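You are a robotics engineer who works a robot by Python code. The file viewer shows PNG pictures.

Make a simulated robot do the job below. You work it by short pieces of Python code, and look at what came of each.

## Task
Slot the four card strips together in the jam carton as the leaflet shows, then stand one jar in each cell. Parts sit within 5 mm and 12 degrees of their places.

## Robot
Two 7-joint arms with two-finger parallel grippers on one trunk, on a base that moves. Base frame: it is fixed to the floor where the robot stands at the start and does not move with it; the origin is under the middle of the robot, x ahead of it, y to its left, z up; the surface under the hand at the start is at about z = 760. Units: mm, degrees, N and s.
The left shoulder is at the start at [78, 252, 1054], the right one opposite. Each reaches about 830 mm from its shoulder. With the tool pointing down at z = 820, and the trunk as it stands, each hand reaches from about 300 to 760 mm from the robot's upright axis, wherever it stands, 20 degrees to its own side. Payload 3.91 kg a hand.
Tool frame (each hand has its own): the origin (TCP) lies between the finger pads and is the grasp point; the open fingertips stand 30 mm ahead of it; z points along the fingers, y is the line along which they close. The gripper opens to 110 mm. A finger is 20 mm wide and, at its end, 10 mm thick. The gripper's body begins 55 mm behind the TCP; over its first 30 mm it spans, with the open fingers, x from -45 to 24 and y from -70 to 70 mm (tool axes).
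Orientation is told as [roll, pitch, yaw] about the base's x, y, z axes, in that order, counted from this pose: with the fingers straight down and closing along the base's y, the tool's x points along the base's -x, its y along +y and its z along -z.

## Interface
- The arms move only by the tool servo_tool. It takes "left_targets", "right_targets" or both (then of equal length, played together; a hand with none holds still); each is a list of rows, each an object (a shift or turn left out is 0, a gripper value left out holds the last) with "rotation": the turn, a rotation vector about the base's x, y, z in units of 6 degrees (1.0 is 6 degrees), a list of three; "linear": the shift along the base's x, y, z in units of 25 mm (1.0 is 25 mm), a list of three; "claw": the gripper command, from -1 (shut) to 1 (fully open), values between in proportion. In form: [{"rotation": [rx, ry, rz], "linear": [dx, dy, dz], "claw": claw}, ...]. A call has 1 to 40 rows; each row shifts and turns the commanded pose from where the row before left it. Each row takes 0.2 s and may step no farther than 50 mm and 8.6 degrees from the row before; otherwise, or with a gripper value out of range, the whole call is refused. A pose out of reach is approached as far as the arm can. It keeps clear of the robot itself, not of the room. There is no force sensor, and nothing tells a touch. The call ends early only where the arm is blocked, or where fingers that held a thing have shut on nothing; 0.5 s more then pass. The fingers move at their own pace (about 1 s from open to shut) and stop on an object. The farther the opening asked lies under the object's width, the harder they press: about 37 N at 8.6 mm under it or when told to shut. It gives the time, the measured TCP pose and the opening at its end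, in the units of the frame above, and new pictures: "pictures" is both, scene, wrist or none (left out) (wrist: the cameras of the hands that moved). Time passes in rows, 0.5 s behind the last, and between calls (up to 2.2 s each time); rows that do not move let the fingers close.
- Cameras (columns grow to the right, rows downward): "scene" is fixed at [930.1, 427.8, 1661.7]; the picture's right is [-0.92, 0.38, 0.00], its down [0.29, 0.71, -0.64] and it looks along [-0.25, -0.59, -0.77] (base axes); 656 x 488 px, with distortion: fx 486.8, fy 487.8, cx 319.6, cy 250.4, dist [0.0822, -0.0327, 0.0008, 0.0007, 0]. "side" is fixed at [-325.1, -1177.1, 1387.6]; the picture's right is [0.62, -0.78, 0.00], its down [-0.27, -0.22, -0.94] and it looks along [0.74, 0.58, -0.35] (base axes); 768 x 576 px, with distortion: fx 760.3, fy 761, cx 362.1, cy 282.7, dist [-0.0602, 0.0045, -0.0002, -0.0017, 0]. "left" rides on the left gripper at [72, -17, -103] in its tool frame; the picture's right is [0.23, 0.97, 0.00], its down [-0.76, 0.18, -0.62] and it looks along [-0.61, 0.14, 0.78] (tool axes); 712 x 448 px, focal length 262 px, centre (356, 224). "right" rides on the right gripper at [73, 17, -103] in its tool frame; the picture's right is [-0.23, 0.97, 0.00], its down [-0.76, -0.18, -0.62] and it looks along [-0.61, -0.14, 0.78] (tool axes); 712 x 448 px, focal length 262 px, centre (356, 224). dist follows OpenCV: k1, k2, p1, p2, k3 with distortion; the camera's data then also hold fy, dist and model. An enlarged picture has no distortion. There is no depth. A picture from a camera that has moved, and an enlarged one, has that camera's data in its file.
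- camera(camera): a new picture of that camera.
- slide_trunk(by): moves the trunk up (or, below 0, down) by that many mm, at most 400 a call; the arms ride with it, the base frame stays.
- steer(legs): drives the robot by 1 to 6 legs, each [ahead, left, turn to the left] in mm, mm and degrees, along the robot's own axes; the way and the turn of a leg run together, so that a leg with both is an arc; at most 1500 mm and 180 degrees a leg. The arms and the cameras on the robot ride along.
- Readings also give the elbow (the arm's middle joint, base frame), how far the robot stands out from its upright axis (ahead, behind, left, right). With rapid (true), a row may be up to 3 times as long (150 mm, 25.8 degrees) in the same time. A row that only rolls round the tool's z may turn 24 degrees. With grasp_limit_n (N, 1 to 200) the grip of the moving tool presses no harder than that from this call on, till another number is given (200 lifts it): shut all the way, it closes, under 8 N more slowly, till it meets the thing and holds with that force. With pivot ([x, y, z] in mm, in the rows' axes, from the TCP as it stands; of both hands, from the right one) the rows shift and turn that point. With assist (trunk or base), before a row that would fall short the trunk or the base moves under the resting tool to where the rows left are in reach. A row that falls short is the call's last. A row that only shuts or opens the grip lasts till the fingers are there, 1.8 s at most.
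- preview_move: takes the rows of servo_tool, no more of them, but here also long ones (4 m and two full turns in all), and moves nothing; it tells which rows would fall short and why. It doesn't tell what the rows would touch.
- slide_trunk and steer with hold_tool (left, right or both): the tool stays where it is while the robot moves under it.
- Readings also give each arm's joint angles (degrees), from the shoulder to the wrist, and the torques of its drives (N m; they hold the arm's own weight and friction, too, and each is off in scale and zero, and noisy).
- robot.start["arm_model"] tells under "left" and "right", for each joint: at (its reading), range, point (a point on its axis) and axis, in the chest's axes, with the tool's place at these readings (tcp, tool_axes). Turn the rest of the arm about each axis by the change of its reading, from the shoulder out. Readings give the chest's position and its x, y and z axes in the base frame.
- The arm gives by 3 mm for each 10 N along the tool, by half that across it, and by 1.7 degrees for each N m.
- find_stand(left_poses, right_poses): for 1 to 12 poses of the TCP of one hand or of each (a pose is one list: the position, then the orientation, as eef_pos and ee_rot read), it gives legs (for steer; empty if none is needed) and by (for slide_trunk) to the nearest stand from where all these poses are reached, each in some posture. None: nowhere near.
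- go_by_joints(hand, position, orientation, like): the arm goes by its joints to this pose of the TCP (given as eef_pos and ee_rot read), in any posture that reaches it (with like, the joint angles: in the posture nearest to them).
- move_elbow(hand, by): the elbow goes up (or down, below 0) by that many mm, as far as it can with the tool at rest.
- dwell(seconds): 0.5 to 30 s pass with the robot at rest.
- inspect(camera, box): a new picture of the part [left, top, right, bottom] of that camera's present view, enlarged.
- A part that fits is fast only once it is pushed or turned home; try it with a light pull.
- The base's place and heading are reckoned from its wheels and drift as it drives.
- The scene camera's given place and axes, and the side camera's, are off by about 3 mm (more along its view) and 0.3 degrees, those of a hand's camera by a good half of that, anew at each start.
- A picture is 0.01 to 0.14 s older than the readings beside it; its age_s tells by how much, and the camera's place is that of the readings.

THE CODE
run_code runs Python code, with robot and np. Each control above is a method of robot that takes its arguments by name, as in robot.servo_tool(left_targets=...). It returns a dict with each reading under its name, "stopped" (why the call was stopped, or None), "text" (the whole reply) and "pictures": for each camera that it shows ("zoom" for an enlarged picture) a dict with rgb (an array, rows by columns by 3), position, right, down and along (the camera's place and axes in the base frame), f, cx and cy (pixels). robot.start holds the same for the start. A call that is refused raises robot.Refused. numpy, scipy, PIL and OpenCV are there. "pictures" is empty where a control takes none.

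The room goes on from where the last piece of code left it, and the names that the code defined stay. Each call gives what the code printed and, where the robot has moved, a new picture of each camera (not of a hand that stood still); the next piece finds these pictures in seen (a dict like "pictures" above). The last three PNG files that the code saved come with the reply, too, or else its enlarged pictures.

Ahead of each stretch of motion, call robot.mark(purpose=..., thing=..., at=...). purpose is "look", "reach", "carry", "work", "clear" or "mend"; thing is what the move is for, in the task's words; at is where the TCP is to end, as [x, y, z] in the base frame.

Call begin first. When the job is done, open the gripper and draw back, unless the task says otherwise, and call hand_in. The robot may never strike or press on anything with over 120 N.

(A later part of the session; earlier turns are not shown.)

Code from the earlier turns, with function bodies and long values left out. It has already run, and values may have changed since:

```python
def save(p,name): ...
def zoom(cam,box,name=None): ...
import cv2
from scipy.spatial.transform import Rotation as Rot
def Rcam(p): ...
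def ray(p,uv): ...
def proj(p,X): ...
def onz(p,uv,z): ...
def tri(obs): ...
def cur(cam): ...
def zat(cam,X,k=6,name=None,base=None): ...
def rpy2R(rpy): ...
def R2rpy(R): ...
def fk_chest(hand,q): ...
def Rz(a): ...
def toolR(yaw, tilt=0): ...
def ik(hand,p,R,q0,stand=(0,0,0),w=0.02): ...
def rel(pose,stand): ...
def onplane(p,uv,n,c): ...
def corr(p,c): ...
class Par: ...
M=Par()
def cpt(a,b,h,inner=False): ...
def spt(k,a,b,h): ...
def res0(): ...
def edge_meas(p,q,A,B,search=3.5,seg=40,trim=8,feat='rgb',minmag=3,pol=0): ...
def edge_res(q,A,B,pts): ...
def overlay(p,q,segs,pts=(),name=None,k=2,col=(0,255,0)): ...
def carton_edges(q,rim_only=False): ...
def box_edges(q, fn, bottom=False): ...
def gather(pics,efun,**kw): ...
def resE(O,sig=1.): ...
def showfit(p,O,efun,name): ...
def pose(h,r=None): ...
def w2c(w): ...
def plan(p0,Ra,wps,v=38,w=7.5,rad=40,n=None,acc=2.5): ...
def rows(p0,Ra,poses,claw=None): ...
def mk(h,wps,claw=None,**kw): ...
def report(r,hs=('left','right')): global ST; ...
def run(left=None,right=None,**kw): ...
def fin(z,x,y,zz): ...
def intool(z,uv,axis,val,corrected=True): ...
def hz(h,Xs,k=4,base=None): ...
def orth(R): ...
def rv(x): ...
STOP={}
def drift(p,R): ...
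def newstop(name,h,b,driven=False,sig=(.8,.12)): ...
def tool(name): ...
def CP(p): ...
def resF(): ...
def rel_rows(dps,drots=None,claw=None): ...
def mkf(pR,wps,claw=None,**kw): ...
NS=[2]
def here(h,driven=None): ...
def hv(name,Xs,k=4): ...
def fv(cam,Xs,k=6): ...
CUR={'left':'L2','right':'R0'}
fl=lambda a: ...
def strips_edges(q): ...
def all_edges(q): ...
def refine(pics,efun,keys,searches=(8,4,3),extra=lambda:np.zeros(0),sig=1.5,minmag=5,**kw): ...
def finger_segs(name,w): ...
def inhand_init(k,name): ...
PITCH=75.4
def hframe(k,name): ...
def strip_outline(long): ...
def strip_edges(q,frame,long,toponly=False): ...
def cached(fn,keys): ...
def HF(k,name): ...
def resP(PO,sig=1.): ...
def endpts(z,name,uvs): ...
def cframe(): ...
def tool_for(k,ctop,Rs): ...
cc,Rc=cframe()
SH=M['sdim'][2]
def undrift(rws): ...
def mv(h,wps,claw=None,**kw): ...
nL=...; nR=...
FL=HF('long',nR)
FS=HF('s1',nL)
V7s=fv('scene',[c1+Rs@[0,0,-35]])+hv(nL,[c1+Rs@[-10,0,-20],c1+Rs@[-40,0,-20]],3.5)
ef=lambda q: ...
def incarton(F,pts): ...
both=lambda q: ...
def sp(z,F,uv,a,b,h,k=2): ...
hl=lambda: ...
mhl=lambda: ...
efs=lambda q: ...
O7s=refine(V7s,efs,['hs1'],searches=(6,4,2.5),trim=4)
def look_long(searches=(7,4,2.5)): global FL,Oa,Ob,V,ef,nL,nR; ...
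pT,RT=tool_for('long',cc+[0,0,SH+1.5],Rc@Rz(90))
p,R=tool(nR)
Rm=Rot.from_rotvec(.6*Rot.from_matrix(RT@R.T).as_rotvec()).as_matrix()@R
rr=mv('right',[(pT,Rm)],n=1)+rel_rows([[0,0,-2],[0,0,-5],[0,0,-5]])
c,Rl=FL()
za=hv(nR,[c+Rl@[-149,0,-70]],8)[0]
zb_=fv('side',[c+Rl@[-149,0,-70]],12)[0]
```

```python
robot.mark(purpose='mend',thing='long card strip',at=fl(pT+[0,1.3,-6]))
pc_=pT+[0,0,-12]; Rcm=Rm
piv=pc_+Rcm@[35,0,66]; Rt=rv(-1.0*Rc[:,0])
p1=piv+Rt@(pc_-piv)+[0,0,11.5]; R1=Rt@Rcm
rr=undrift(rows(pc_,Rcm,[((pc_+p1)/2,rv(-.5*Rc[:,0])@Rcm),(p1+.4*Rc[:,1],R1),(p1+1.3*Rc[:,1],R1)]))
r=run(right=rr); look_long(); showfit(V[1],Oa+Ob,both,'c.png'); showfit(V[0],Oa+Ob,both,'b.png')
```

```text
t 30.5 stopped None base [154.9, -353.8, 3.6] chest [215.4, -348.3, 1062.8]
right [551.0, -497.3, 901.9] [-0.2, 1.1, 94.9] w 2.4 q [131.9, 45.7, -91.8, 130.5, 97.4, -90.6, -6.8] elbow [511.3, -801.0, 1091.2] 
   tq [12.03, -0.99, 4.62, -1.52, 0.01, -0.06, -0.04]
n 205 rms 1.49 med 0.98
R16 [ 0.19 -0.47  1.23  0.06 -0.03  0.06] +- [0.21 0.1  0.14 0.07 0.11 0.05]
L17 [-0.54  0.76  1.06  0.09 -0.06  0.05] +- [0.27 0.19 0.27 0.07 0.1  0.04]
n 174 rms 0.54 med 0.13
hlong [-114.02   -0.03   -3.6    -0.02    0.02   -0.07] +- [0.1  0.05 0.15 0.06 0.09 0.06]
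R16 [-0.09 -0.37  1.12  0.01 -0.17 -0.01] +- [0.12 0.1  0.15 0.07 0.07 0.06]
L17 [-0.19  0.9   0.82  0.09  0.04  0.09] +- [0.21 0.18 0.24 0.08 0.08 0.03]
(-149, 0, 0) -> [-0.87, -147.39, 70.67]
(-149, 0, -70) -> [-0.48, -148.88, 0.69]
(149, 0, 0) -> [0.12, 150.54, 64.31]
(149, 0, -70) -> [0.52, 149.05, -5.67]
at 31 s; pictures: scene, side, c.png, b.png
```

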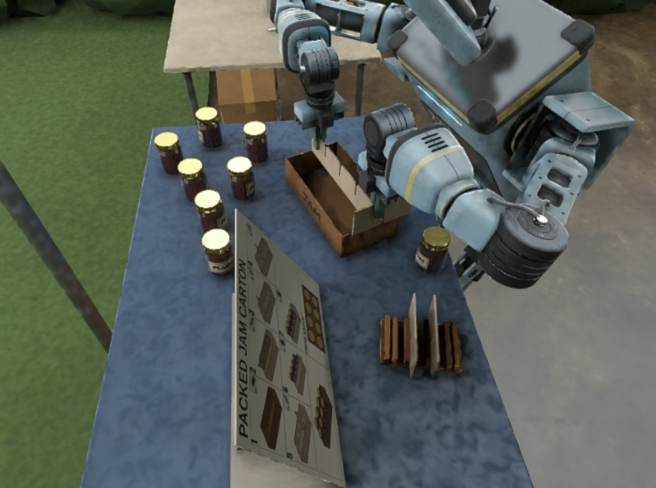

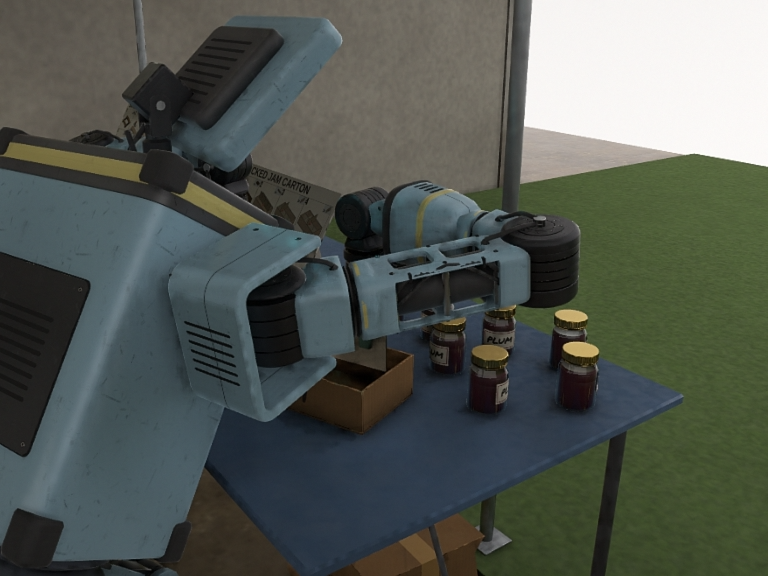

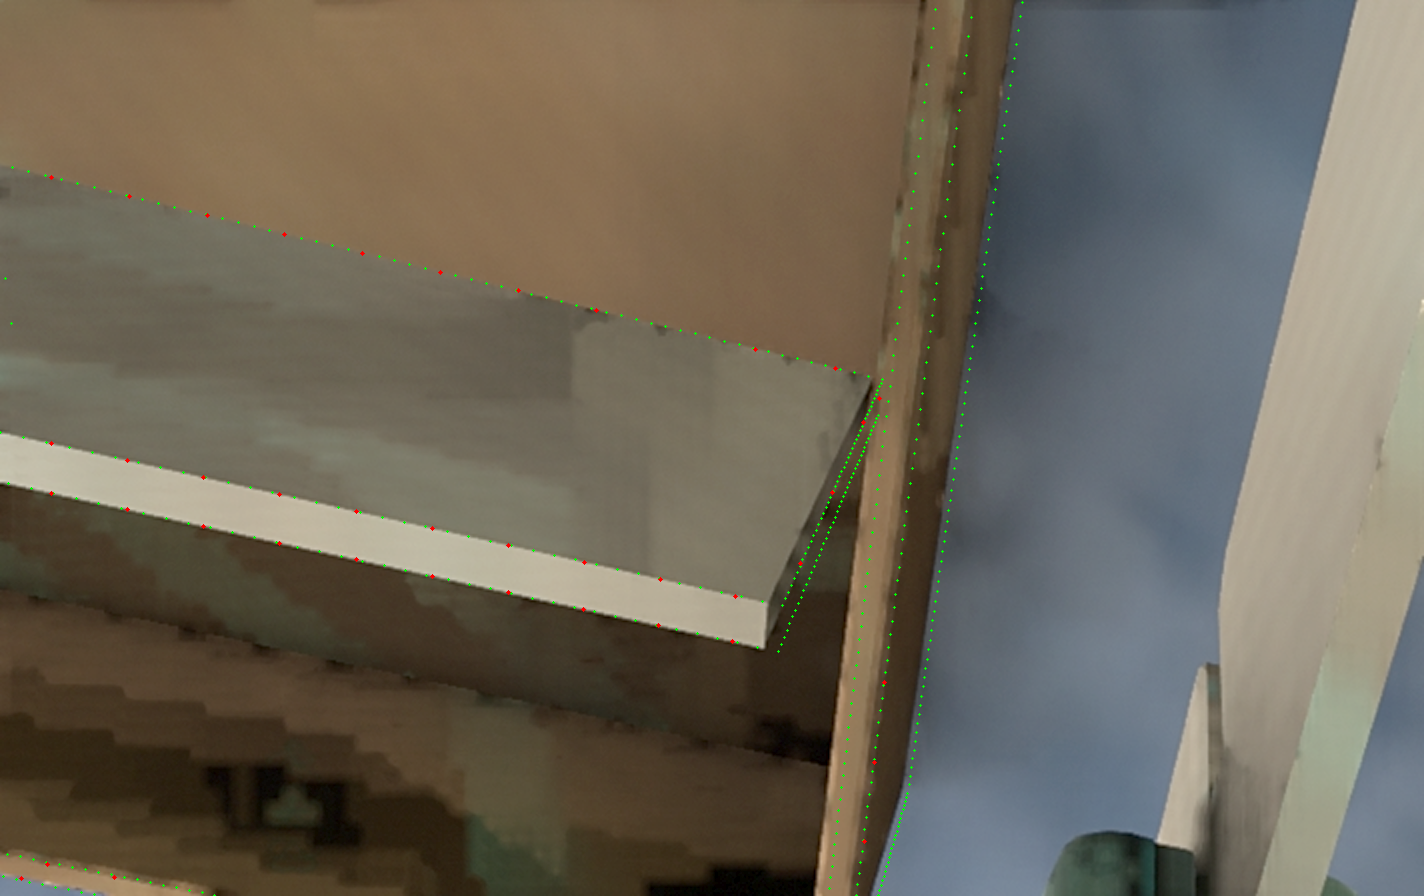

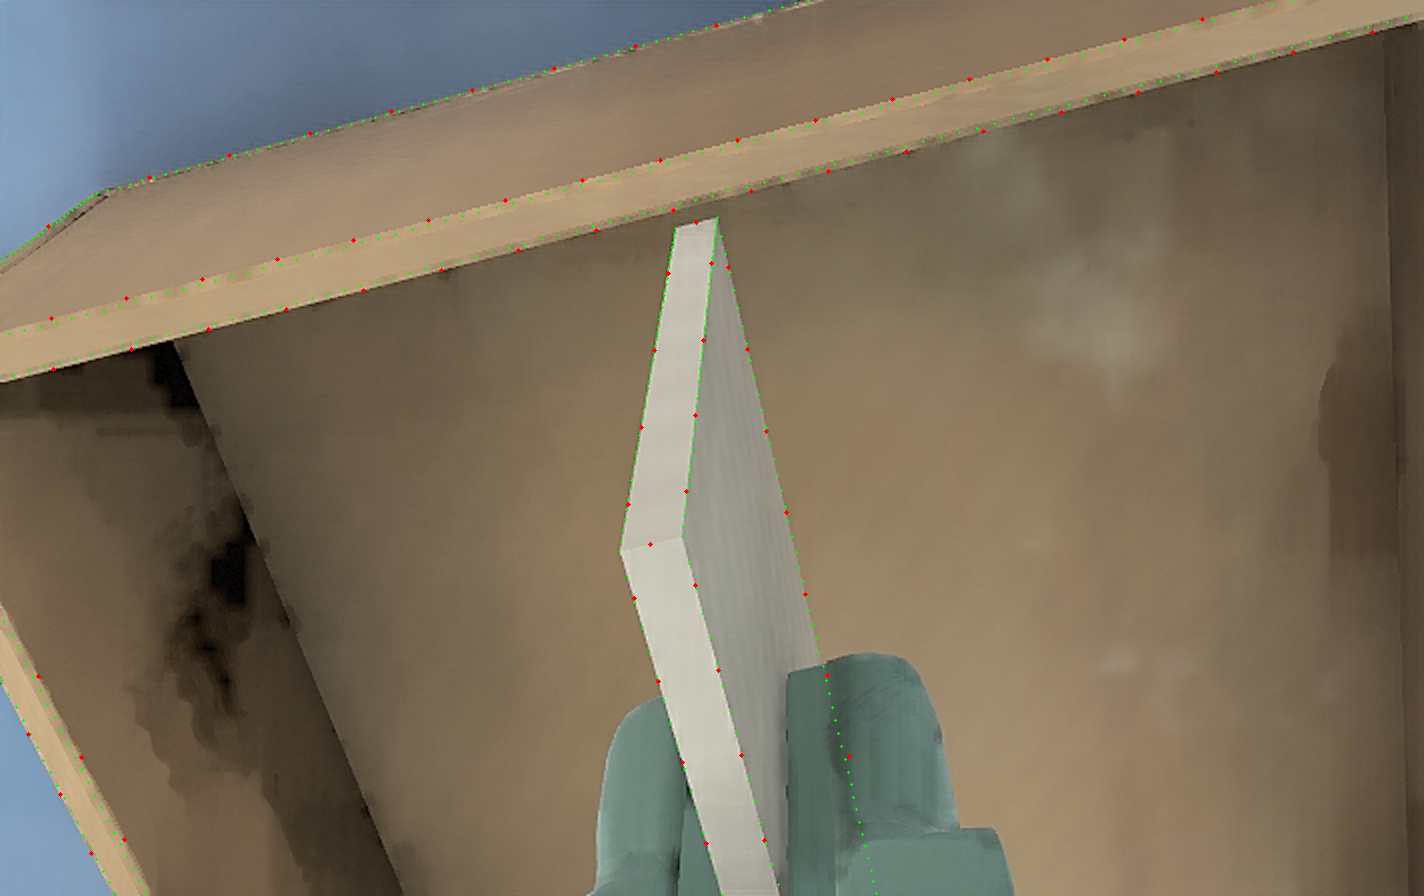

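```python
DEP=M['cdim'][2]-3.3
pT,RT=tool_for('long',cc+[0,0,SH-DEP+.6],Rc@Rz(90)); p,R=tool(nR)
robot.mark(purpose='carry',thing='long card strip',at=fl(pT))
Rh=Rot.from_rotvec(.5*Rot.from_matrix(RT@R.T).as_rotvec()).as_matrix()@R
pa=p+[0,0,-7]
r=run(right=undrift(rows(p,R,[(p+[0,0,-3],R),(pa,R)])))
if r['right_joint torques'][0]>10:
    z0=pa[2]
    ps=[(np.r_[(pa+pT)[:2]/2,z0-7],Rh),(np.r_[pT[:2],z0-17],RT)]+[(np.r_[pT[:2],z],RT) for z in(z0-30,z0-43,pT[2]+12,pT[2]+4,pT[2])]
    r=run(right=undrift(rows(pa,R,ps)))
look_long(); showfit(V[2],Oa+Ob,both,'c.png'); showfit(V[3],Oa+Ob,both,'b.png')
```

```text
t 31.3 stopped None base [154.9, -353.8, 3.6] chest [215.4, -348.3, 1062.9]
right [552.2, -497.0, 895.1] [-0.2, 1.1, 95.0] w 2.4 q [131.2, 45.7, -92.3, 130.6, 96.4, -90.1, -6.7] elbow [512.9, -798.6, 1087.6] 
   tq [11.41, -0.17, 4.38, -0.81, -0.11, 0.05, 0.0]
t 33.0 stopped None base [154.9, -353.8, 3.6] chest [215.5, -348.3, 1062.9]
right [554.5, -498.3, 829.8] [0.3, 0.1, 95.4] w 2.4 q [123.1, 46.5, -96.6, 130.5, 86.2, -85.1, -7.7] elbow [512.5, -803.8, 1053.3] 
   tq [11.91, 0.35, 4.67, 0.62, -0.08, 0.02, 0.0]
n 168 rms 1.22 med 0.74
R18 [-0.21  0.25  0.36 -0.25 -0.04  0.02] +- [0.12 0.04 0.1  0.05 0.11 0.06]
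L19 [-0.93 -0.49  1.63  0.06 -0.07  0.08] +- [0.27 0.16 0.27 0.08 0.1  0.04]
n 126 rms 0.54 med 0.18
hlong [-113.99    0.03   -3.93    0.01   -0.13   -0.18] +- [0.12 0.06 0.15 0.07 0.11 0.06]
R18 [-0.4   0.15  0.65 -0.18 -0.06  0.04] +- [0.12 0.06 0.14 0.06 0.09 0.06]
L19 [-0.5  -0.53  1.31  0.07  0.05  0.15] +- [0.24 0.19 0.25 0.08 0.09 0.03]
(-149, 0, 0) -> [0.65, -148.55, -1.57]
(-149, 0, -70) -> [0.28, -148.67, -71.57]
(149, 0, 0) -> [-0.81, 149.45, -2.06]
(149, 0, -70) -> [-1.19, 149.33, -72.06]
at 33 s; pictures: scene, right, side, c.png, b.png
```

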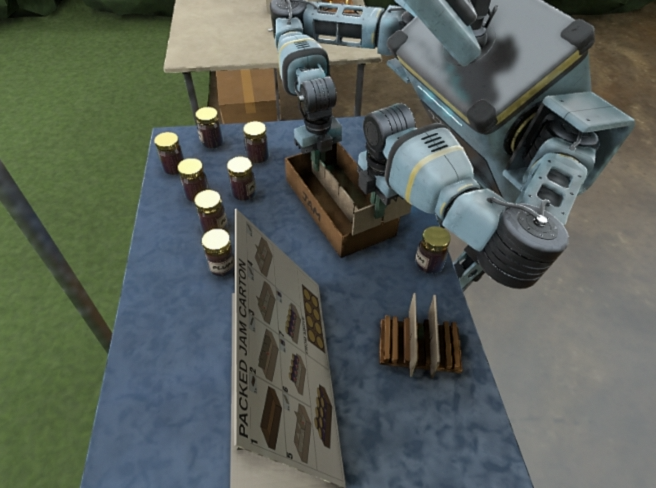

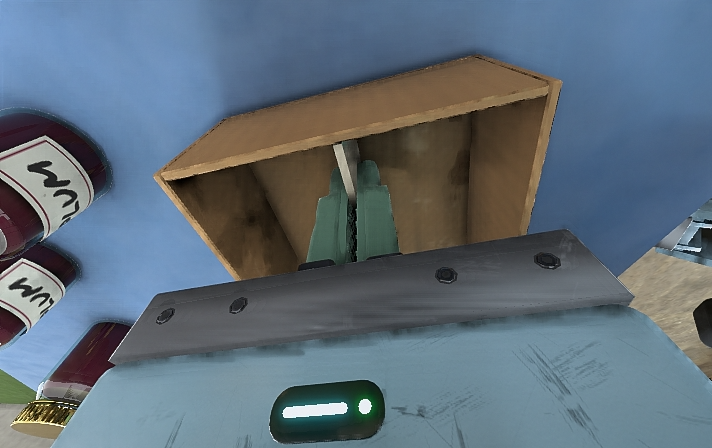

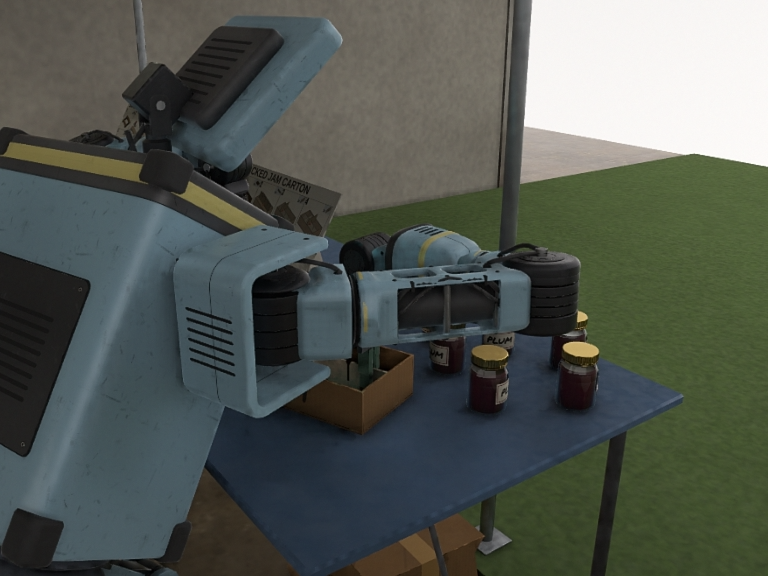

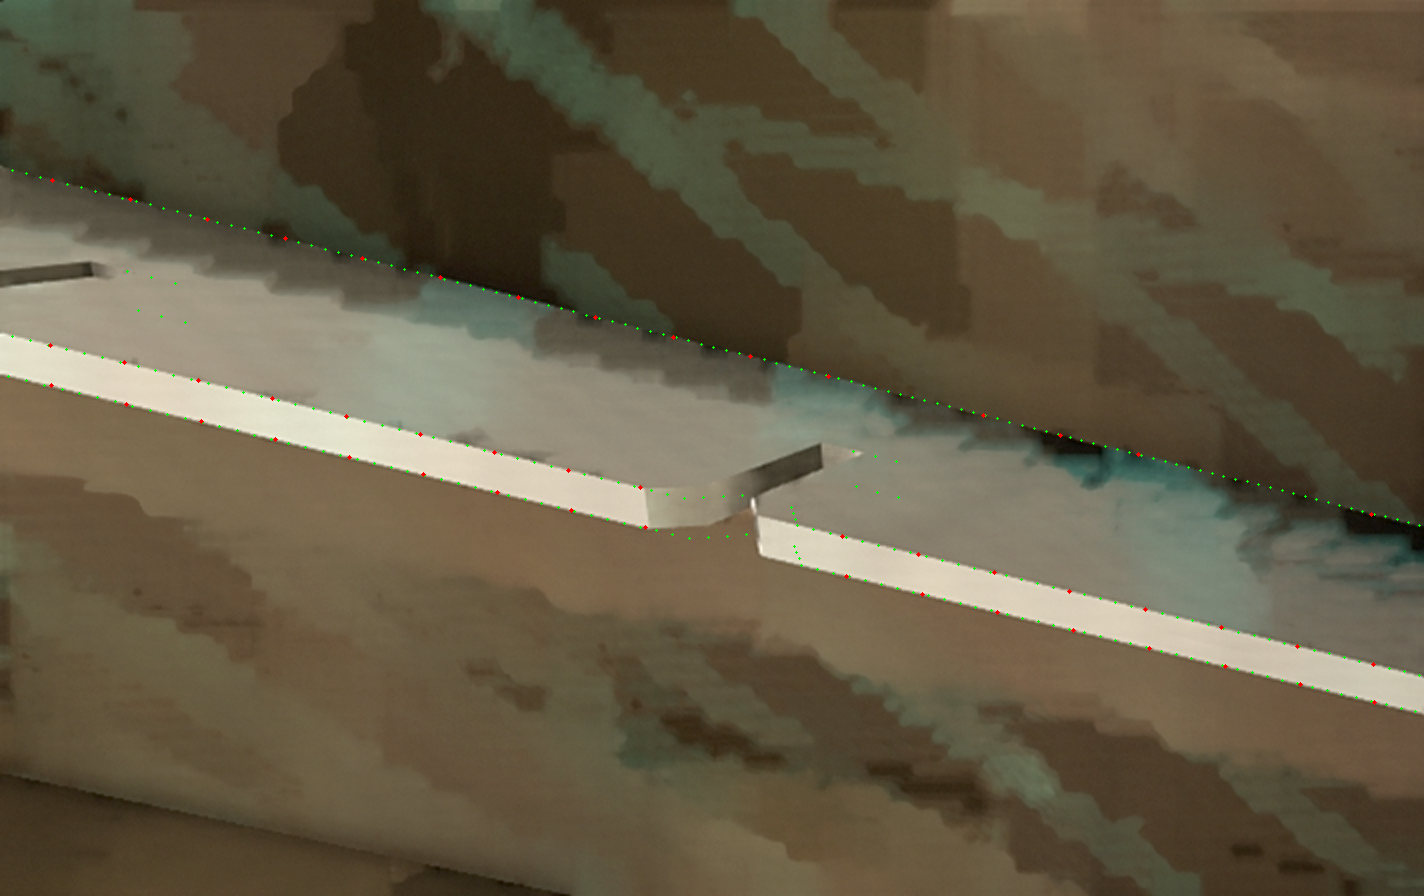

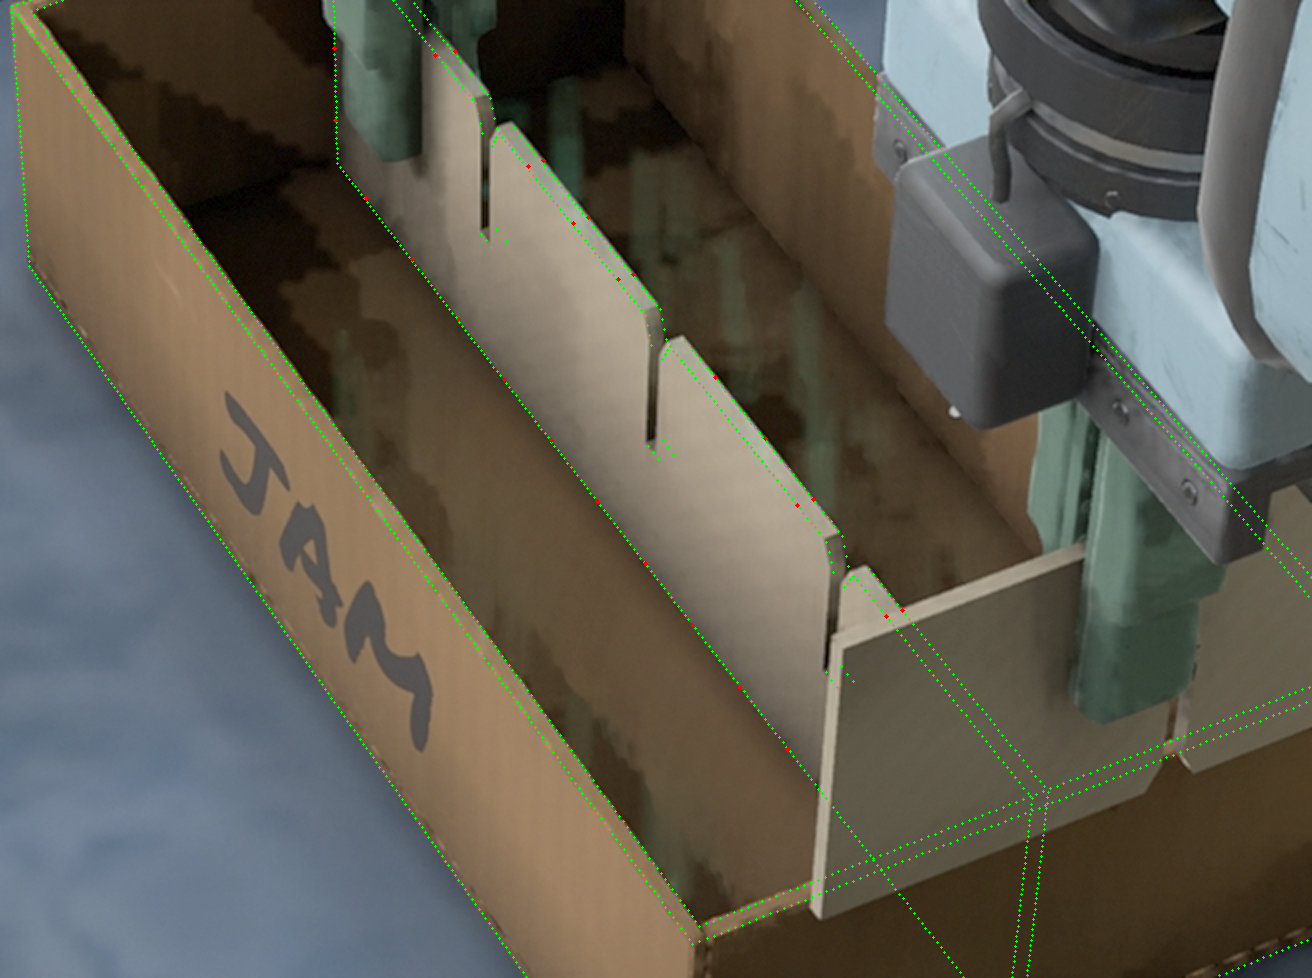

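```python
def grads(p,s=2.):
    if ('g',s) not in p:
        im=np.sqrt(p['rgb'].astype(np.float32)); im=cv2.GaussianBlur(im,(0,0),s)
        p[('g',s)]=(cv2.Sobel(im,cv2.CV_32F,1,0)/8,cv2.Sobel(im,cv2.CV_32F,0,1)/8)
    return p[('g',s)]
def coarse(pics,efun,key,idx,spans,steps,s=2.):
    """grid search on linearised image motion"""
    data=[]
    base=M[key].copy()
    for p in pics:
        q=CP(p); E=efun(q); U=[];N=[];TT=[];H,W=p['rgb'].shape[:2]
        for e in E:
            A,B=e(); t=np.linspace(0,1,max(3,int(np.linalg.norm(B-A)/2.5)))[1:-1]; X=A+t[:,None]*(B-A)
            t=t[(X-q['position'])@q['along']>20]
            if len(t)==0: TT.append(t); continue
            X=A+t[:,None]*(B-A); u=np.atleast_2d(proj(q,X)); ok=(u[:,0]>5)&(u[:,0]<W-5)&(u[:,1]>5)&(u[:,1]<H-5); t=t[ok]; TT.append(t)
            if len(t):
                d=np.atleast_2d(proj(q,X[ok]+.001*(B-A)))-u[ok]; d/=np.linalg.norm(d,axis=1)[:,None]; U.append(u[ok]); N.append(np.c_[-d[:,1],d[:,0]])
        if not U: continue
        U=np.concatenate(U);N=np.concatenate(N);Js=[]
        for i in idx:
            M.v[key]=base.copy(); M.v[key][i]+=.5; q2=CP(p); U2=[]
            for e,t in zip(E,TT):
                if len(t): A,B=e(); U2.append(np.atleast_2d(proj(q2,A+t[:,None]*(B-A))))
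            Js.append((np.concatenate(U2)-U)/.5)
        M.v[key]=base.copy(); data.append((p,U,N,np.array(Js)))
    G=np.stack(np.meshgrid(*[np.arange(-a,a+1e-6,b) for a,b in zip(spans,steps)],indexing='ij'),-1).reshape(-1,len(idx)); sc_=np.zeros(len(G))
    for p,U,N,Js in data:
        gx,gy=grads(p,s);H,W=gx.shape[:2]
        for a in range(0,len(G),500):
            u=(U[None]+np.einsum('gi,inj->gnj',G[a:a+500],Js)).astype(int); x=np.clip(u[...,0],0,W-1);y=np.clip(u[...,1],0,H-1)
            m=np.linalg.norm(gx[y,x]*N[None,:,0,None]+gy[y,x]*N[None,:,1,None],axis=-1); sc_[a:a+500]+=np.sqrt(m).sum(1)
        del p[('g',s)]
    i=np.argmax(sc_); M.v[key]=base.copy(); M.v[key][list(idx)]+=G[i]; print('coarse',key,G[i],'contrast',round(sc_[i]/np.median(sc_),2))
def fit_carton(span=5):
    global cc,Rc,Vf,Of
    Vf=fv('scene',[cpt(.6,.7,.6),cpt(.6,-.7,.6),cpt(-.5,-.7,.6)])+fv('side',[cpt(0,-1,.5)])
    coarse(Vf,carton_edges,'carton',(0,1,2),(span,span,1.5),(.5,.5,.25))
    Of=refine(Vf,carton_edges,['carton'],searches=(3,2.5)); cc,Rc=cframe()
fit_carton()
M.v[nR][:]=0; M.v[nL][:]=0
Vr=hv(nR,[cpt(.7,-.9,1),cpt(-.7,-.9,1)],2.5); Vl=hv(nL,[cpt(1,.5,1),cpt(0,1,1),spt('s2',0,0,1)],3.5)
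coarse(Vr,all_edges,nR,(0,1,2),(5,5,2),(.25,.25,1)); coarse(Vl,all_edges,nL,(0,1,2),(5,5,2),(.25,.25,1))
Oa=refine(Vr+Vl,all_edges,[nR,nL],searches=(3,))
Ob=refine(V,ef,['hlong',nR,nL,'carton'],extra=lambda:resE(Oa+Of,2.5),searches=(7,4,2.5),trim=4); cc,Rc=cframe()
incarton(FL,[(a*149,0,h) for a in(-1,1) for h in(0,-70)])
showfit(V[2],Oa+Ob,both,'c.png'); showfit(V[3],Oa+Ob,both,'b.png')
```

```text
coarse carton [0. 0. 0.] contrast 1.39
n 186 rms 0.95 med 0.61
carton [ 541.8  -384.73    4.91] +- [0.07 0.09 0.04]
coarse R18 [-0.8 -0.5  1. ] contrast 2.53
coarse L19 [-0.2  2.5  0. ] contrast 2.23
n 216 rms 1.28 med 0.88
R18 [-0.77 -0.46  0.88 -0.03  0.02 -0.04] +- [0.12 0.04 0.09 0.06 0.11 0.05]
L19 [-0.4   2.52  0.33 -0.03 -0.05 -0.03] +- [0.24 0.14 0.24 0.06 0.1  0.03]
n 132 rms 0.47 med 0.14
hlong [-114.     -0.01   -3.8     0.04    0.02   -0.12] +- [0.11 0.05 0.14 0.07 0.11 0.06]
R18 [-0.67 -0.52  1.02 -0.03 -0.05 -0.02] +- [0.13 0.14 0.11 0.08 0.09 0.06]
L19 [-0.04  2.36  0.24  0.    0.06  0.02] +- [0.22 0.22 0.27 0.07 0.09 0.03]
carton [ 541.86 -384.77    4.93] +- [0.1  0.13 0.05]
(-149, 0, 0) -> [0.21, -148.94, -1.34]
(-149, 0, -70) -> [-0.13, -149.06, -71.34]
(149, 0, 0) -> [-0.24, 149.06, -1.84]
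(149, 0, -70) -> [-0.58, 148.94, -71.84]
at 33 s; pictures: c.png, b.png
```

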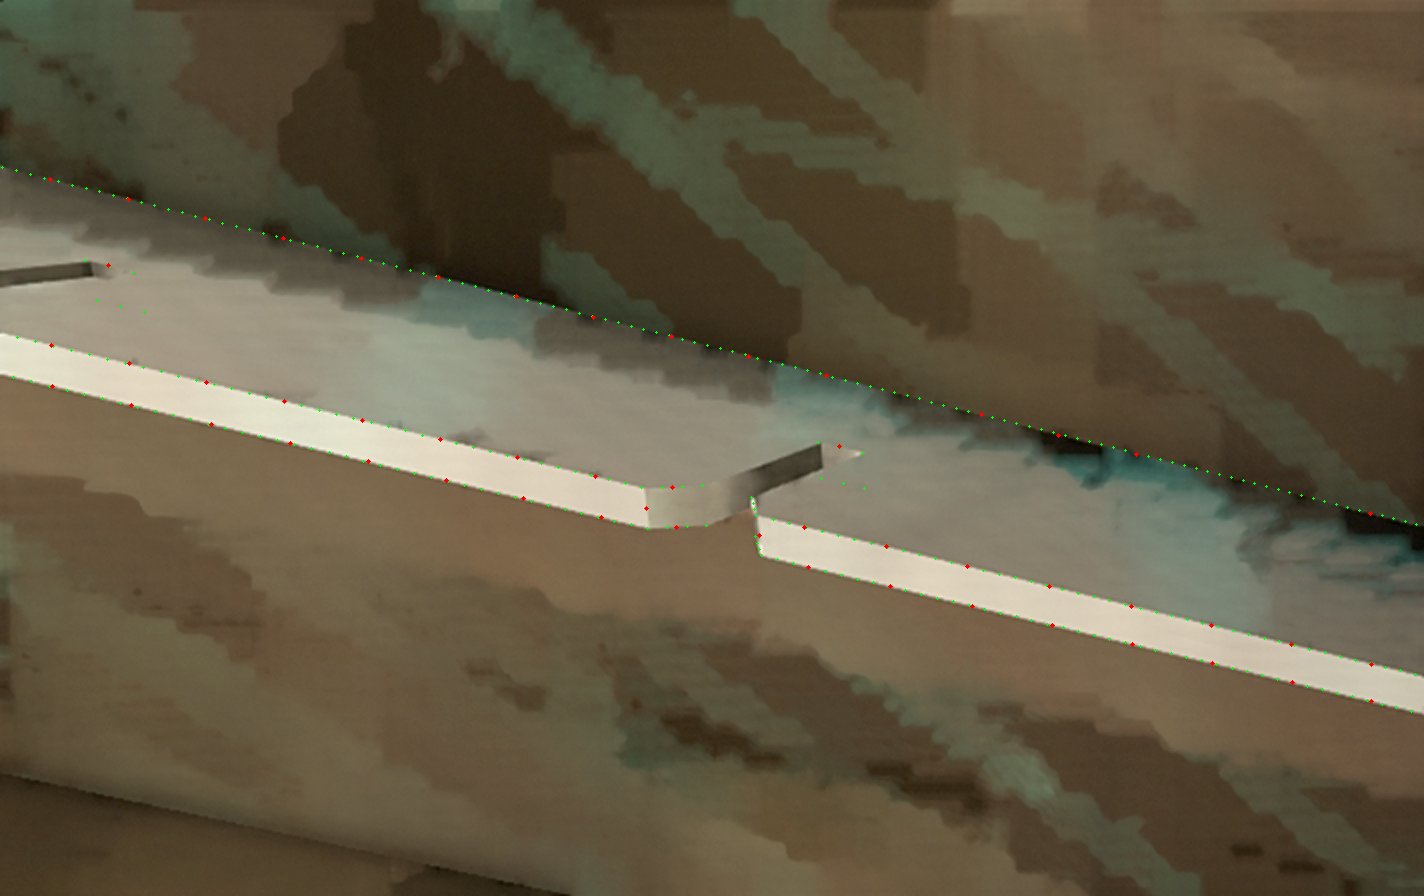

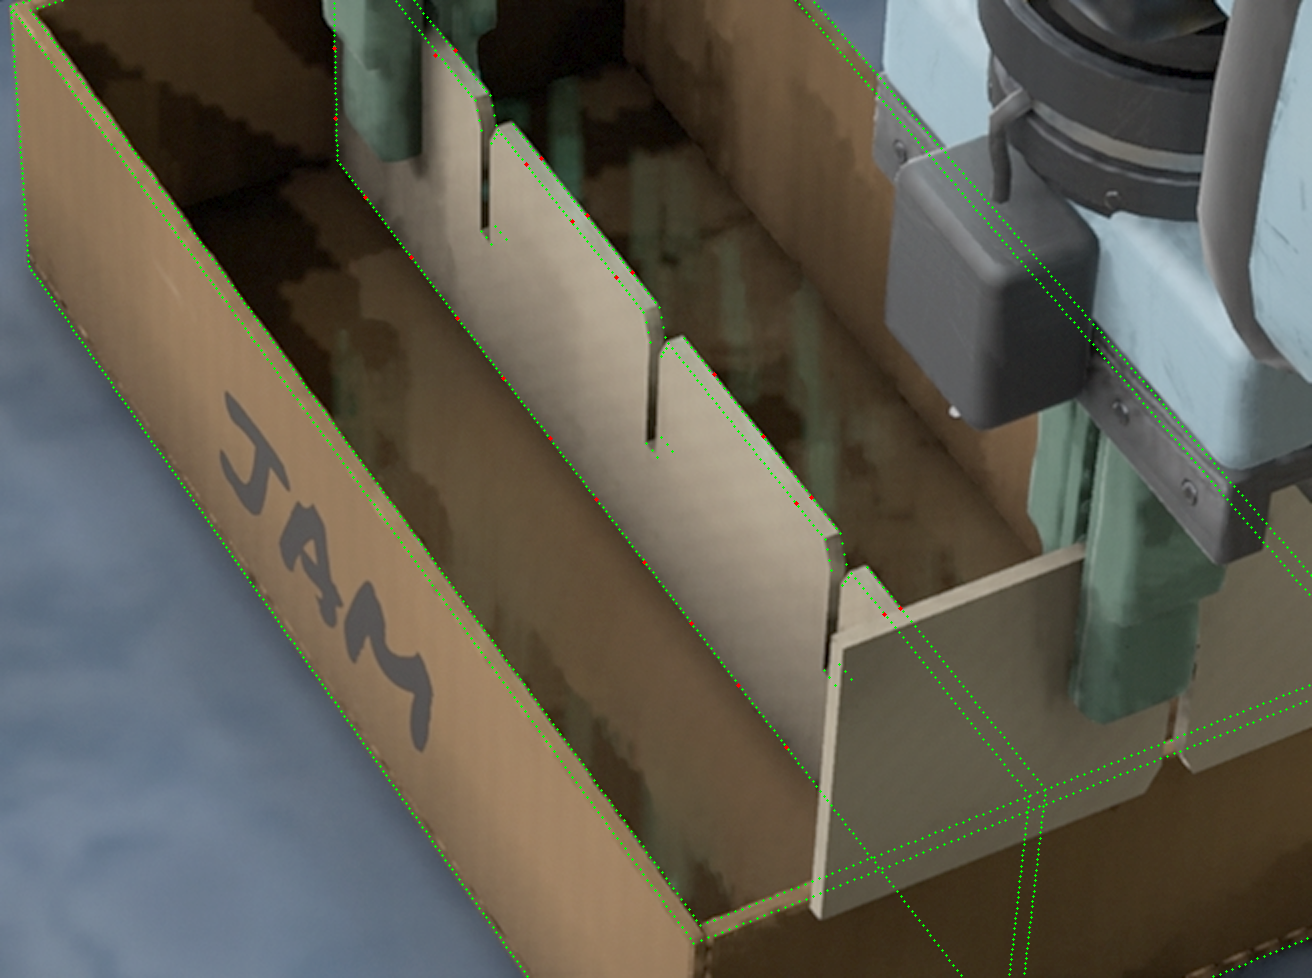

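```python
def here(h,driven=True):
    NS[0]+=1; name=h[0].upper()+str(NS[0]); b=cur(h); newstop(name,h,b,driven,sig=(1.3,.12)); STOP[name]['b']=b; CUR[h]=name; return name
TILT=2.5
def short_pose(k,slot,dx,zc,tilt):
    """zc: height of the middle of the bottom edge over the rim"""
    c,Rl=FL(); X=c+Rl@[slot*PITCH,0,0]; y=(Rc.T@(X-cc))[1]
    Rs=Rc@rv([0,tilt,0]); return tool_for(k,cc+Rc@[dx,y,zc]+Rs@[0,0,SH],Rs)
pT,RT=short_pose('s1',1,-1.5,9,TILT); pE,RE=short_pose('s1',1,0,-DEP,0); print(pT,R2rpy(RT),pE)
rl=mv('left',[(pT+[0,15,22],RT),(pT,RT)],v=28,rad=20)
pv=robot.preview_move(left_targets=rl+rows(pT,RT,plan(pT,RT,[(pE,RE)])))['text']; print(len(rl),pv)
if 'every row' in pv:
    robot.mark(purpose='carry',thing='first short card strip',at=fl(pE))
    r=run(left=rl)
```

```text
[ 552.6 -308.1  909.8] [0.1 2.7 4.9] [ 551.3 -308.2  829.3]
7 every row is in reach
t 34.8 stopped None base [154.9, -353.8, 3.6] chest [215.5, -348.0, 1064.7]
left [551.4, -307.8, 908.6] [0.0, 2.4, 5.2] w 2.4 q [130.5, 18.3, -90.0, 112.5, -79.9, 89.1, -84.2] elbow [534.3, -0.0, 1096.0] 
   tq [15.51, 0.06, 8.21, -1.95, -0.14, -0.11, -0.2]
at 35 s; pictures: scene, left, side
```

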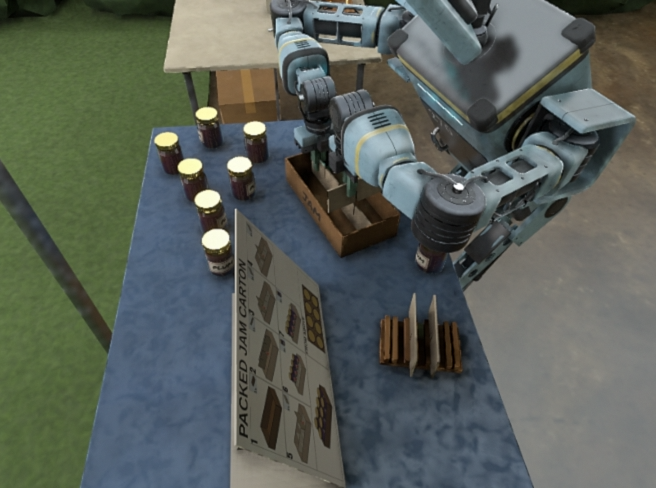

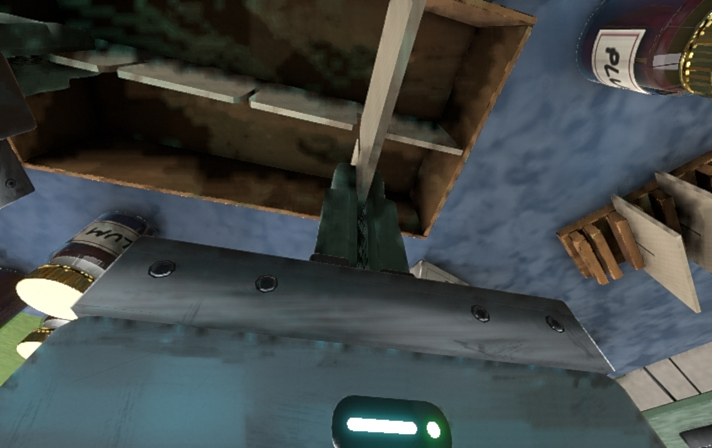

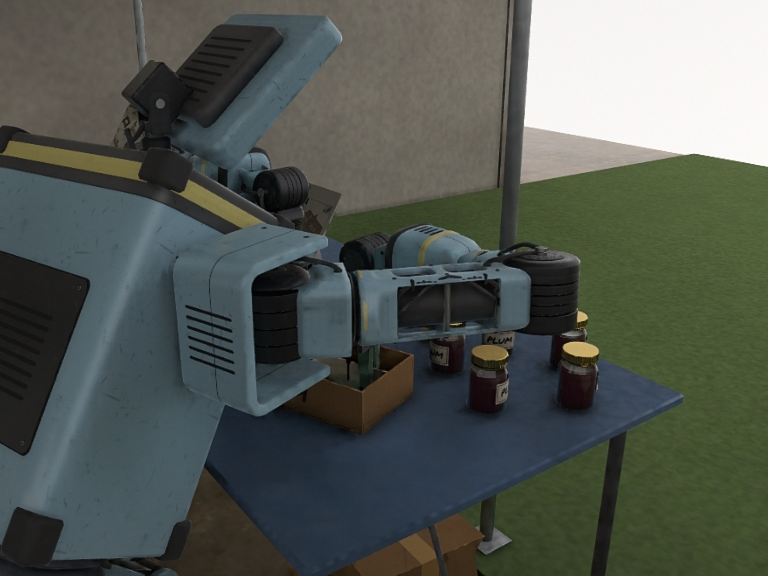

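```python
def wframe(key,yaw0):
    def f():
        cc,Rc=cframe(); v=M[key]; return cc+Rc@v[:3],Rc@rv(v[3:])@rv([0,0,yaw0])
    return cached(f,[key,'carton'])
M.add('pl',[0,0,-2,0,0,0],[1.5,1,.6,.2,1,.5]); FL=wframe('pl',90)
efl=lambda q:strip_edges(q,FL,True,toponly=True)
def look_short(k,slot,fitc=True,fith=True,name=True):
    global nL,FS,V,Vs,Oa,Ob,Oc,efs
    if fitc: fit_carton()
    nL=here('left'); FS=HF(k,nL); c1,Rs=FS(); c,Rl=FL()
    other=0 if slot!=0 else -1
    V=hv(nL,[c+Rl@[slot*PITCH,0,0],c+Rl@[other*PITCH,0,0],c+Rl@[140 if slot>=0 else -140,0,0],cc+Rc@[75,slot*PITCH+60,0],cc+Rc@[75,slot*PITCH-60,0],cc+Rc@[-70,min(slot*PITCH+100,150),0],cc+Rc@[75,max(slot*PITCH-180,-150),0]],3.5)
    Vs=fv('scene',[c1+Rs@[10,0,-55]])
    e1=lambda q:carton_edges(q,True)+efl(q)
    coarse(V,lambda q:carton_edges(q,True),nL,(0,1,2),(5,5,3),(.25,.25,1))
    Oa=refine(V,lambda q:carton_edges(q,True),[nL],searches=(3.5,))
    coarse(V+Vs,efl,'pl',(0,1,5),(3,2,1),(.25,.25,.2))
    Ob=refine(V+Vs,efl,['pl',nL],extra=lambda:resE(Oa,2.5),searches=(4,2.5),trim=3)
    efs=lambda q:strip_edges(q,FS,False)
    Oc=refine(V[:1]+Vs,efs,['pl',nL]+(['h'+k] if fith else []),extra=lambda:np.r_[resE(Oa,2.5),resE(Ob,1.5)],searches=(6,3,2.5),trim=3)
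    print('long'); incarton(FL,[(slot*PITCH,0,0),(slot*PITCH,0,-35)])
    print('short'); incarton(FS,[(-73.6,0,-70),(0,0,-70),(73.6,0,-70),(0,0,0)])
    allE=lambda q:e1(q)+efs(q)
    if name: showfit(V[0],Oa+Ob+Oc,allE,'a.png'); showfit(Vs[0],Oa+Ob+Oc,allE,'b.png')
M.add('hs1',M['hs1'],[.3,.1,.3,.1,.25,.1])
look_short('s1',1)
```

```text
coarse carton [0. 0. 0.] contrast 1.43
n 181 rms 0.82 med 0.52
carton [ 541.87 -384.63    4.84] +- [0.07 0.08 0.04]
coarse L20 [0.5 1.5 0. ] contrast 1.83
n 135 rms 1.41 med 1.27
L20 [ 0.18  1.66  0.09 -0.06 -0.09 -0.08] +- [0.17 0.17 0.13 0.05 0.1  0.03]
coarse pl [-0.2  2.   0.2] contrast 2.14
n 95 rms 0.28 med 0.07
pl [-0.39  1.59 -1.34 -0.05  0.11  0.15] +- [0.1  0.39 0.23 0.12 0.96 0.05]
L20 [ 0.24  1.53  0.17 -0.03 -0.06 -0.08] +- [0.2  0.23 0.19 0.07 0.11 0.04]
n 53 rms 0.49 med 0.22
pl [-0.34  1.53 -1.26 -0.05  0.11  0.15] +- [0.09 0.38 0.23 0.12 0.96 0.05]
L20 [ 0.4   1.4   0.26 -0.    0.02 -0.08] +- [0.17 0.16 0.14 0.06 0.09 0.04]
hs1 [15.62 -0.05 -4.27  0.13 -0.23  0.04] +- [0.22 0.06 0.23 0.06 0.19 0.07]
long
(75.4, 0, 0) -> [-0.53, 76.93, -1.32]
(75.4, 0, -35) -> [-0.6, 76.9, -36.32]
short
(-73.6, 0, -70) -> [-75.02, 75.96, 11.5]
(0, 0, -70) -> [-1.47, 75.94, 8.67]
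(73.6, 0, -70) -> [72.07, 75.92, 5.83]
(0, 0, 0) -> [1.22, 76.13, 78.61]
at 35 s; pictures: a.png, b.png
```

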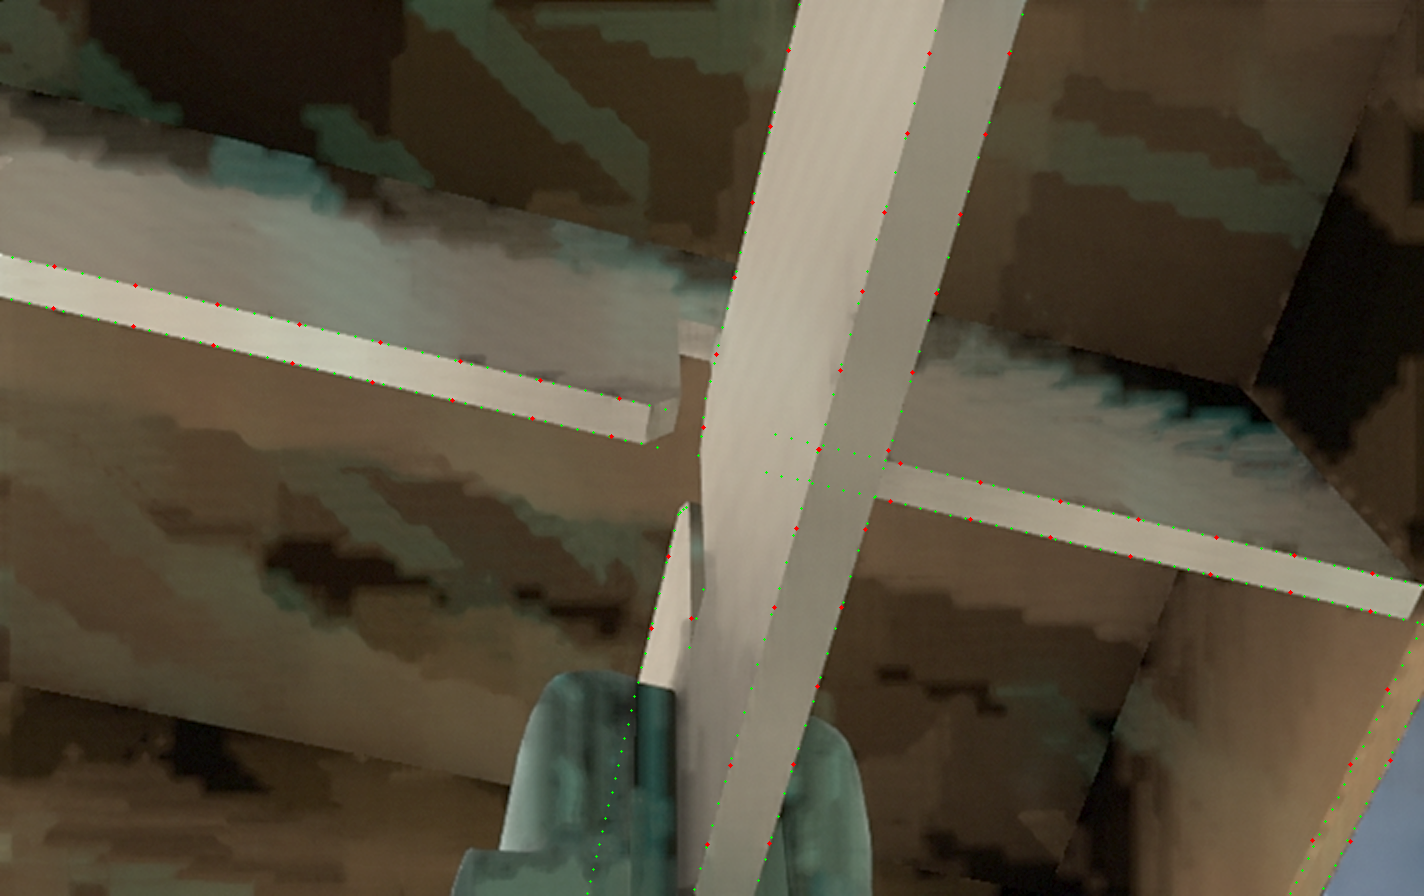

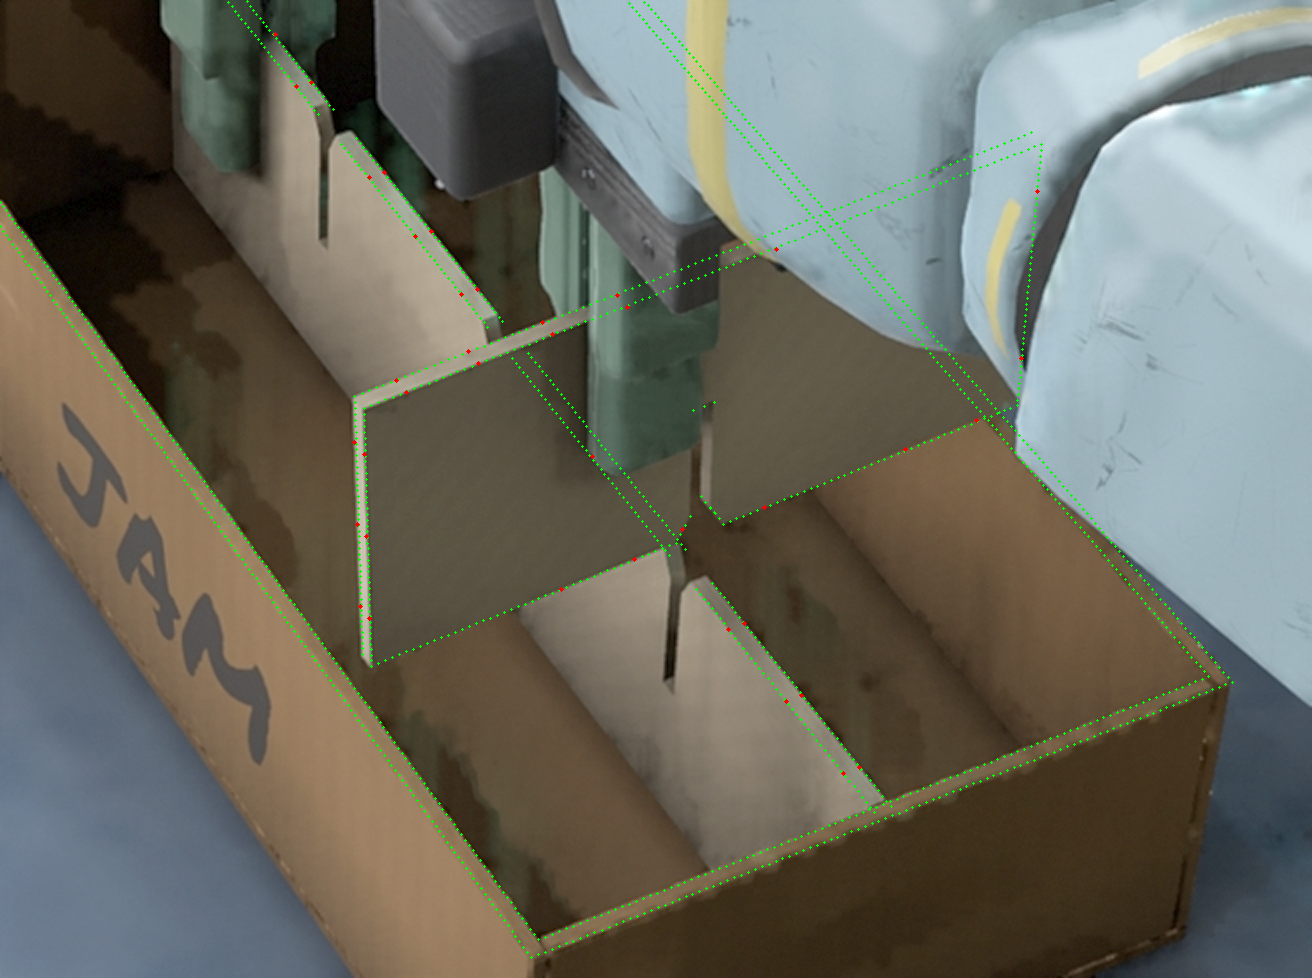

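```python
def strip_edges(q,frame,long,toponly=False,nobottom=False,cross=False):
    o=strip_outline(long); c,R=frame(); v=R.T@(q['position']-c); t=M['th'][0]/2; sg=np.sign(v[1]); E=[]; N=len(o); vis=[]
    def mk_(A,B):
        A=np.array(A,float);B=np.array(B,float)
        def e():
            c,R=frame(); return c+R@A,c+R@B
        return e
    for i in range(N):
        A,B=o[i],o[(i+1)%N]; d=B-A; nrm=np.array([-d[1],d[0]]); f=(v[[0,2]]-A)@nrm>0; vis.append(f)
        top=A[1]==0 and B[1]==0; low=min(A[1],B[1])<-69
        if toponly and not top: continue
        if (nobottom or cross) and low: continue
        if cross and top: continue
        E.append(mk_([A[0],sg*t,A[1]],[B[0],sg*t,B[1]]))
        deep=abs(A[1]+35)<1 or abs(B[1]+35)<1
        if f and not deep: E.append(mk_([A[0],-sg*t,A[1]],[B[0],-sg*t,B[1]]))
    for i in range(N):
        if (vis[i] or vis[i-1]) and (o[i][1]==0 or (not(toponly or nobottom or cross) and o[i][1]<-69)): E.append(mk_([o[i][0],-t,o[i][1]],[o[i][0],t,o[i][1]]))
    return E
efl=lambda q:strip_edges(q,FL,True,nobottom=True)
efx=lambda q:strip_edges(q,FL,True,cross=True)
def look_short(k,slot,fitc=True,fith=True,name=True):
    global nL,FS,V,Vs,Oa,Ob,Oc,efs
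    if fitc: fit_carton()
    nL=here('left'); FS=HF(k,nL); c1,Rs=FS(); c,Rl=FL()
    other=0 if slot!=0 else -1
    V=hv(nL,[c+Rl@[slot*PITCH,0,0],c+Rl@[other*PITCH,0,0],c+Rl@[140 if slot>=0 else -140,0,0],cc+Rc@[75,slot*PITCH+60,0],cc+Rc@[75,slot*PITCH-60,0],cc+Rc@[-70,min(slot*PITCH+100,150),0],cc+Rc@[75,max(slot*PITCH-180,-150),0]],3.5)
    Vs=fv('scene',[c1+Rs@[10,0,-55]])
    e1=lambda q:carton_edges(q,True)+efl(q)
    coarse(V,lambda q:carton_edges(q,True),nL,(0,1,2),(5,5,3),(.25,.25,1))
    Oa=refine(V,lambda q:carton_edges(q,True),[nL],searches=(3.5,))
    coarse(V+Vs,efl,'pl',(0,5),(3,1.5),(.25,.15)); coarse(V+Vs,efx,'pl',(1,),(2.5,),(.1,),s=1.5)
    Ob=refine(V+Vs,efl,['pl',nL],extra=lambda:resE(Oa,3),searches=(4,2.5),trim=2)
    efs=lambda q:strip_edges(q,FS,False)
    Oc=refine(V[:1]+Vs,efs,['pl',nL]+(['h'+k] if fith else []),extra=lambda:np.r_[resE(Oa,3),resE(Ob,1.5)],searches=(6,3,2.5),trim=3)
    print('long'); incarton(FL,[(slot*PITCH,0,0),(slot*PITCH,0,-35)])
    print('short'); incarton(FS,[(-73.6,0,-70),(0,0,-70),(73.6,0,-70),(0,0,0)])
    allE=lambda q:e1(q)+efs(q)
    if name: showfit(V[0],Oa+Ob+Oc,allE,'a.png'); showfit(Vs[0],Oa+Ob+Oc,allE,'b.png')
M.v['pl'][1]=0
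look_short('s1',1,fitc=False); showfit(V[4],Oa+Ob,lambda q:carton_edges(q,True)+efl(q),'b.png')
```

```text
coarse L21 [0.5 1.5 0. ] contrast 1.82
n 134 rms 1.34 med 1.21
L21 [ 0.17  1.64  0.11 -0.05 -0.09 -0.09] +- [0.17 0.18 0.13 0.06 0.1  0.03]
coarse pl [ 0. -0.] contrast 1.91
coarse pl [-0.1] contrast 1.39
n 123 rms 0.44 med 0.09
pl [-0.37 -0.02 -1.1  -0.05  0.36  0.16] +- [0.1  0.18 0.22 0.12 0.26 0.05]
L21 [ 0.36  1.42  0.17  0.02 -0.03 -0.06] +- [0.2  0.24 0.2  0.08 0.11 0.05]
n 57 rms 0.48 med 0.26
pl [-0.32 -0.12 -1.   -0.04  0.42  0.15] +- [0.09 0.15 0.21 0.12 0.26 0.05]
L21 [ 0.53  1.28  0.26  0.04  0.05 -0.07] +- [0.17 0.17 0.14 0.06 0.09 0.04]
hs1 [15.71 -0.03 -4.22  0.11 -0.22  0.03] +- [0.21 0.06 0.23 0.06 0.19 0.07]
long
(75.4, 0, 0) -> [-0.52, 75.28, -1.05]
(75.4, 0, -35) -> [-0.78, 75.26, -36.05]
short
(-73.6, 0, -70) -> [-75.03, 75.89, 11.52]
(0, 0, -70) -> [-1.49, 75.9, 8.64]
(73.6, 0, -70) -> [72.05, 75.92, 5.76]
(0, 0, 0) -> [1.25, 76.01, 78.58]
at 35 s; pictures: a.png, b.png
```

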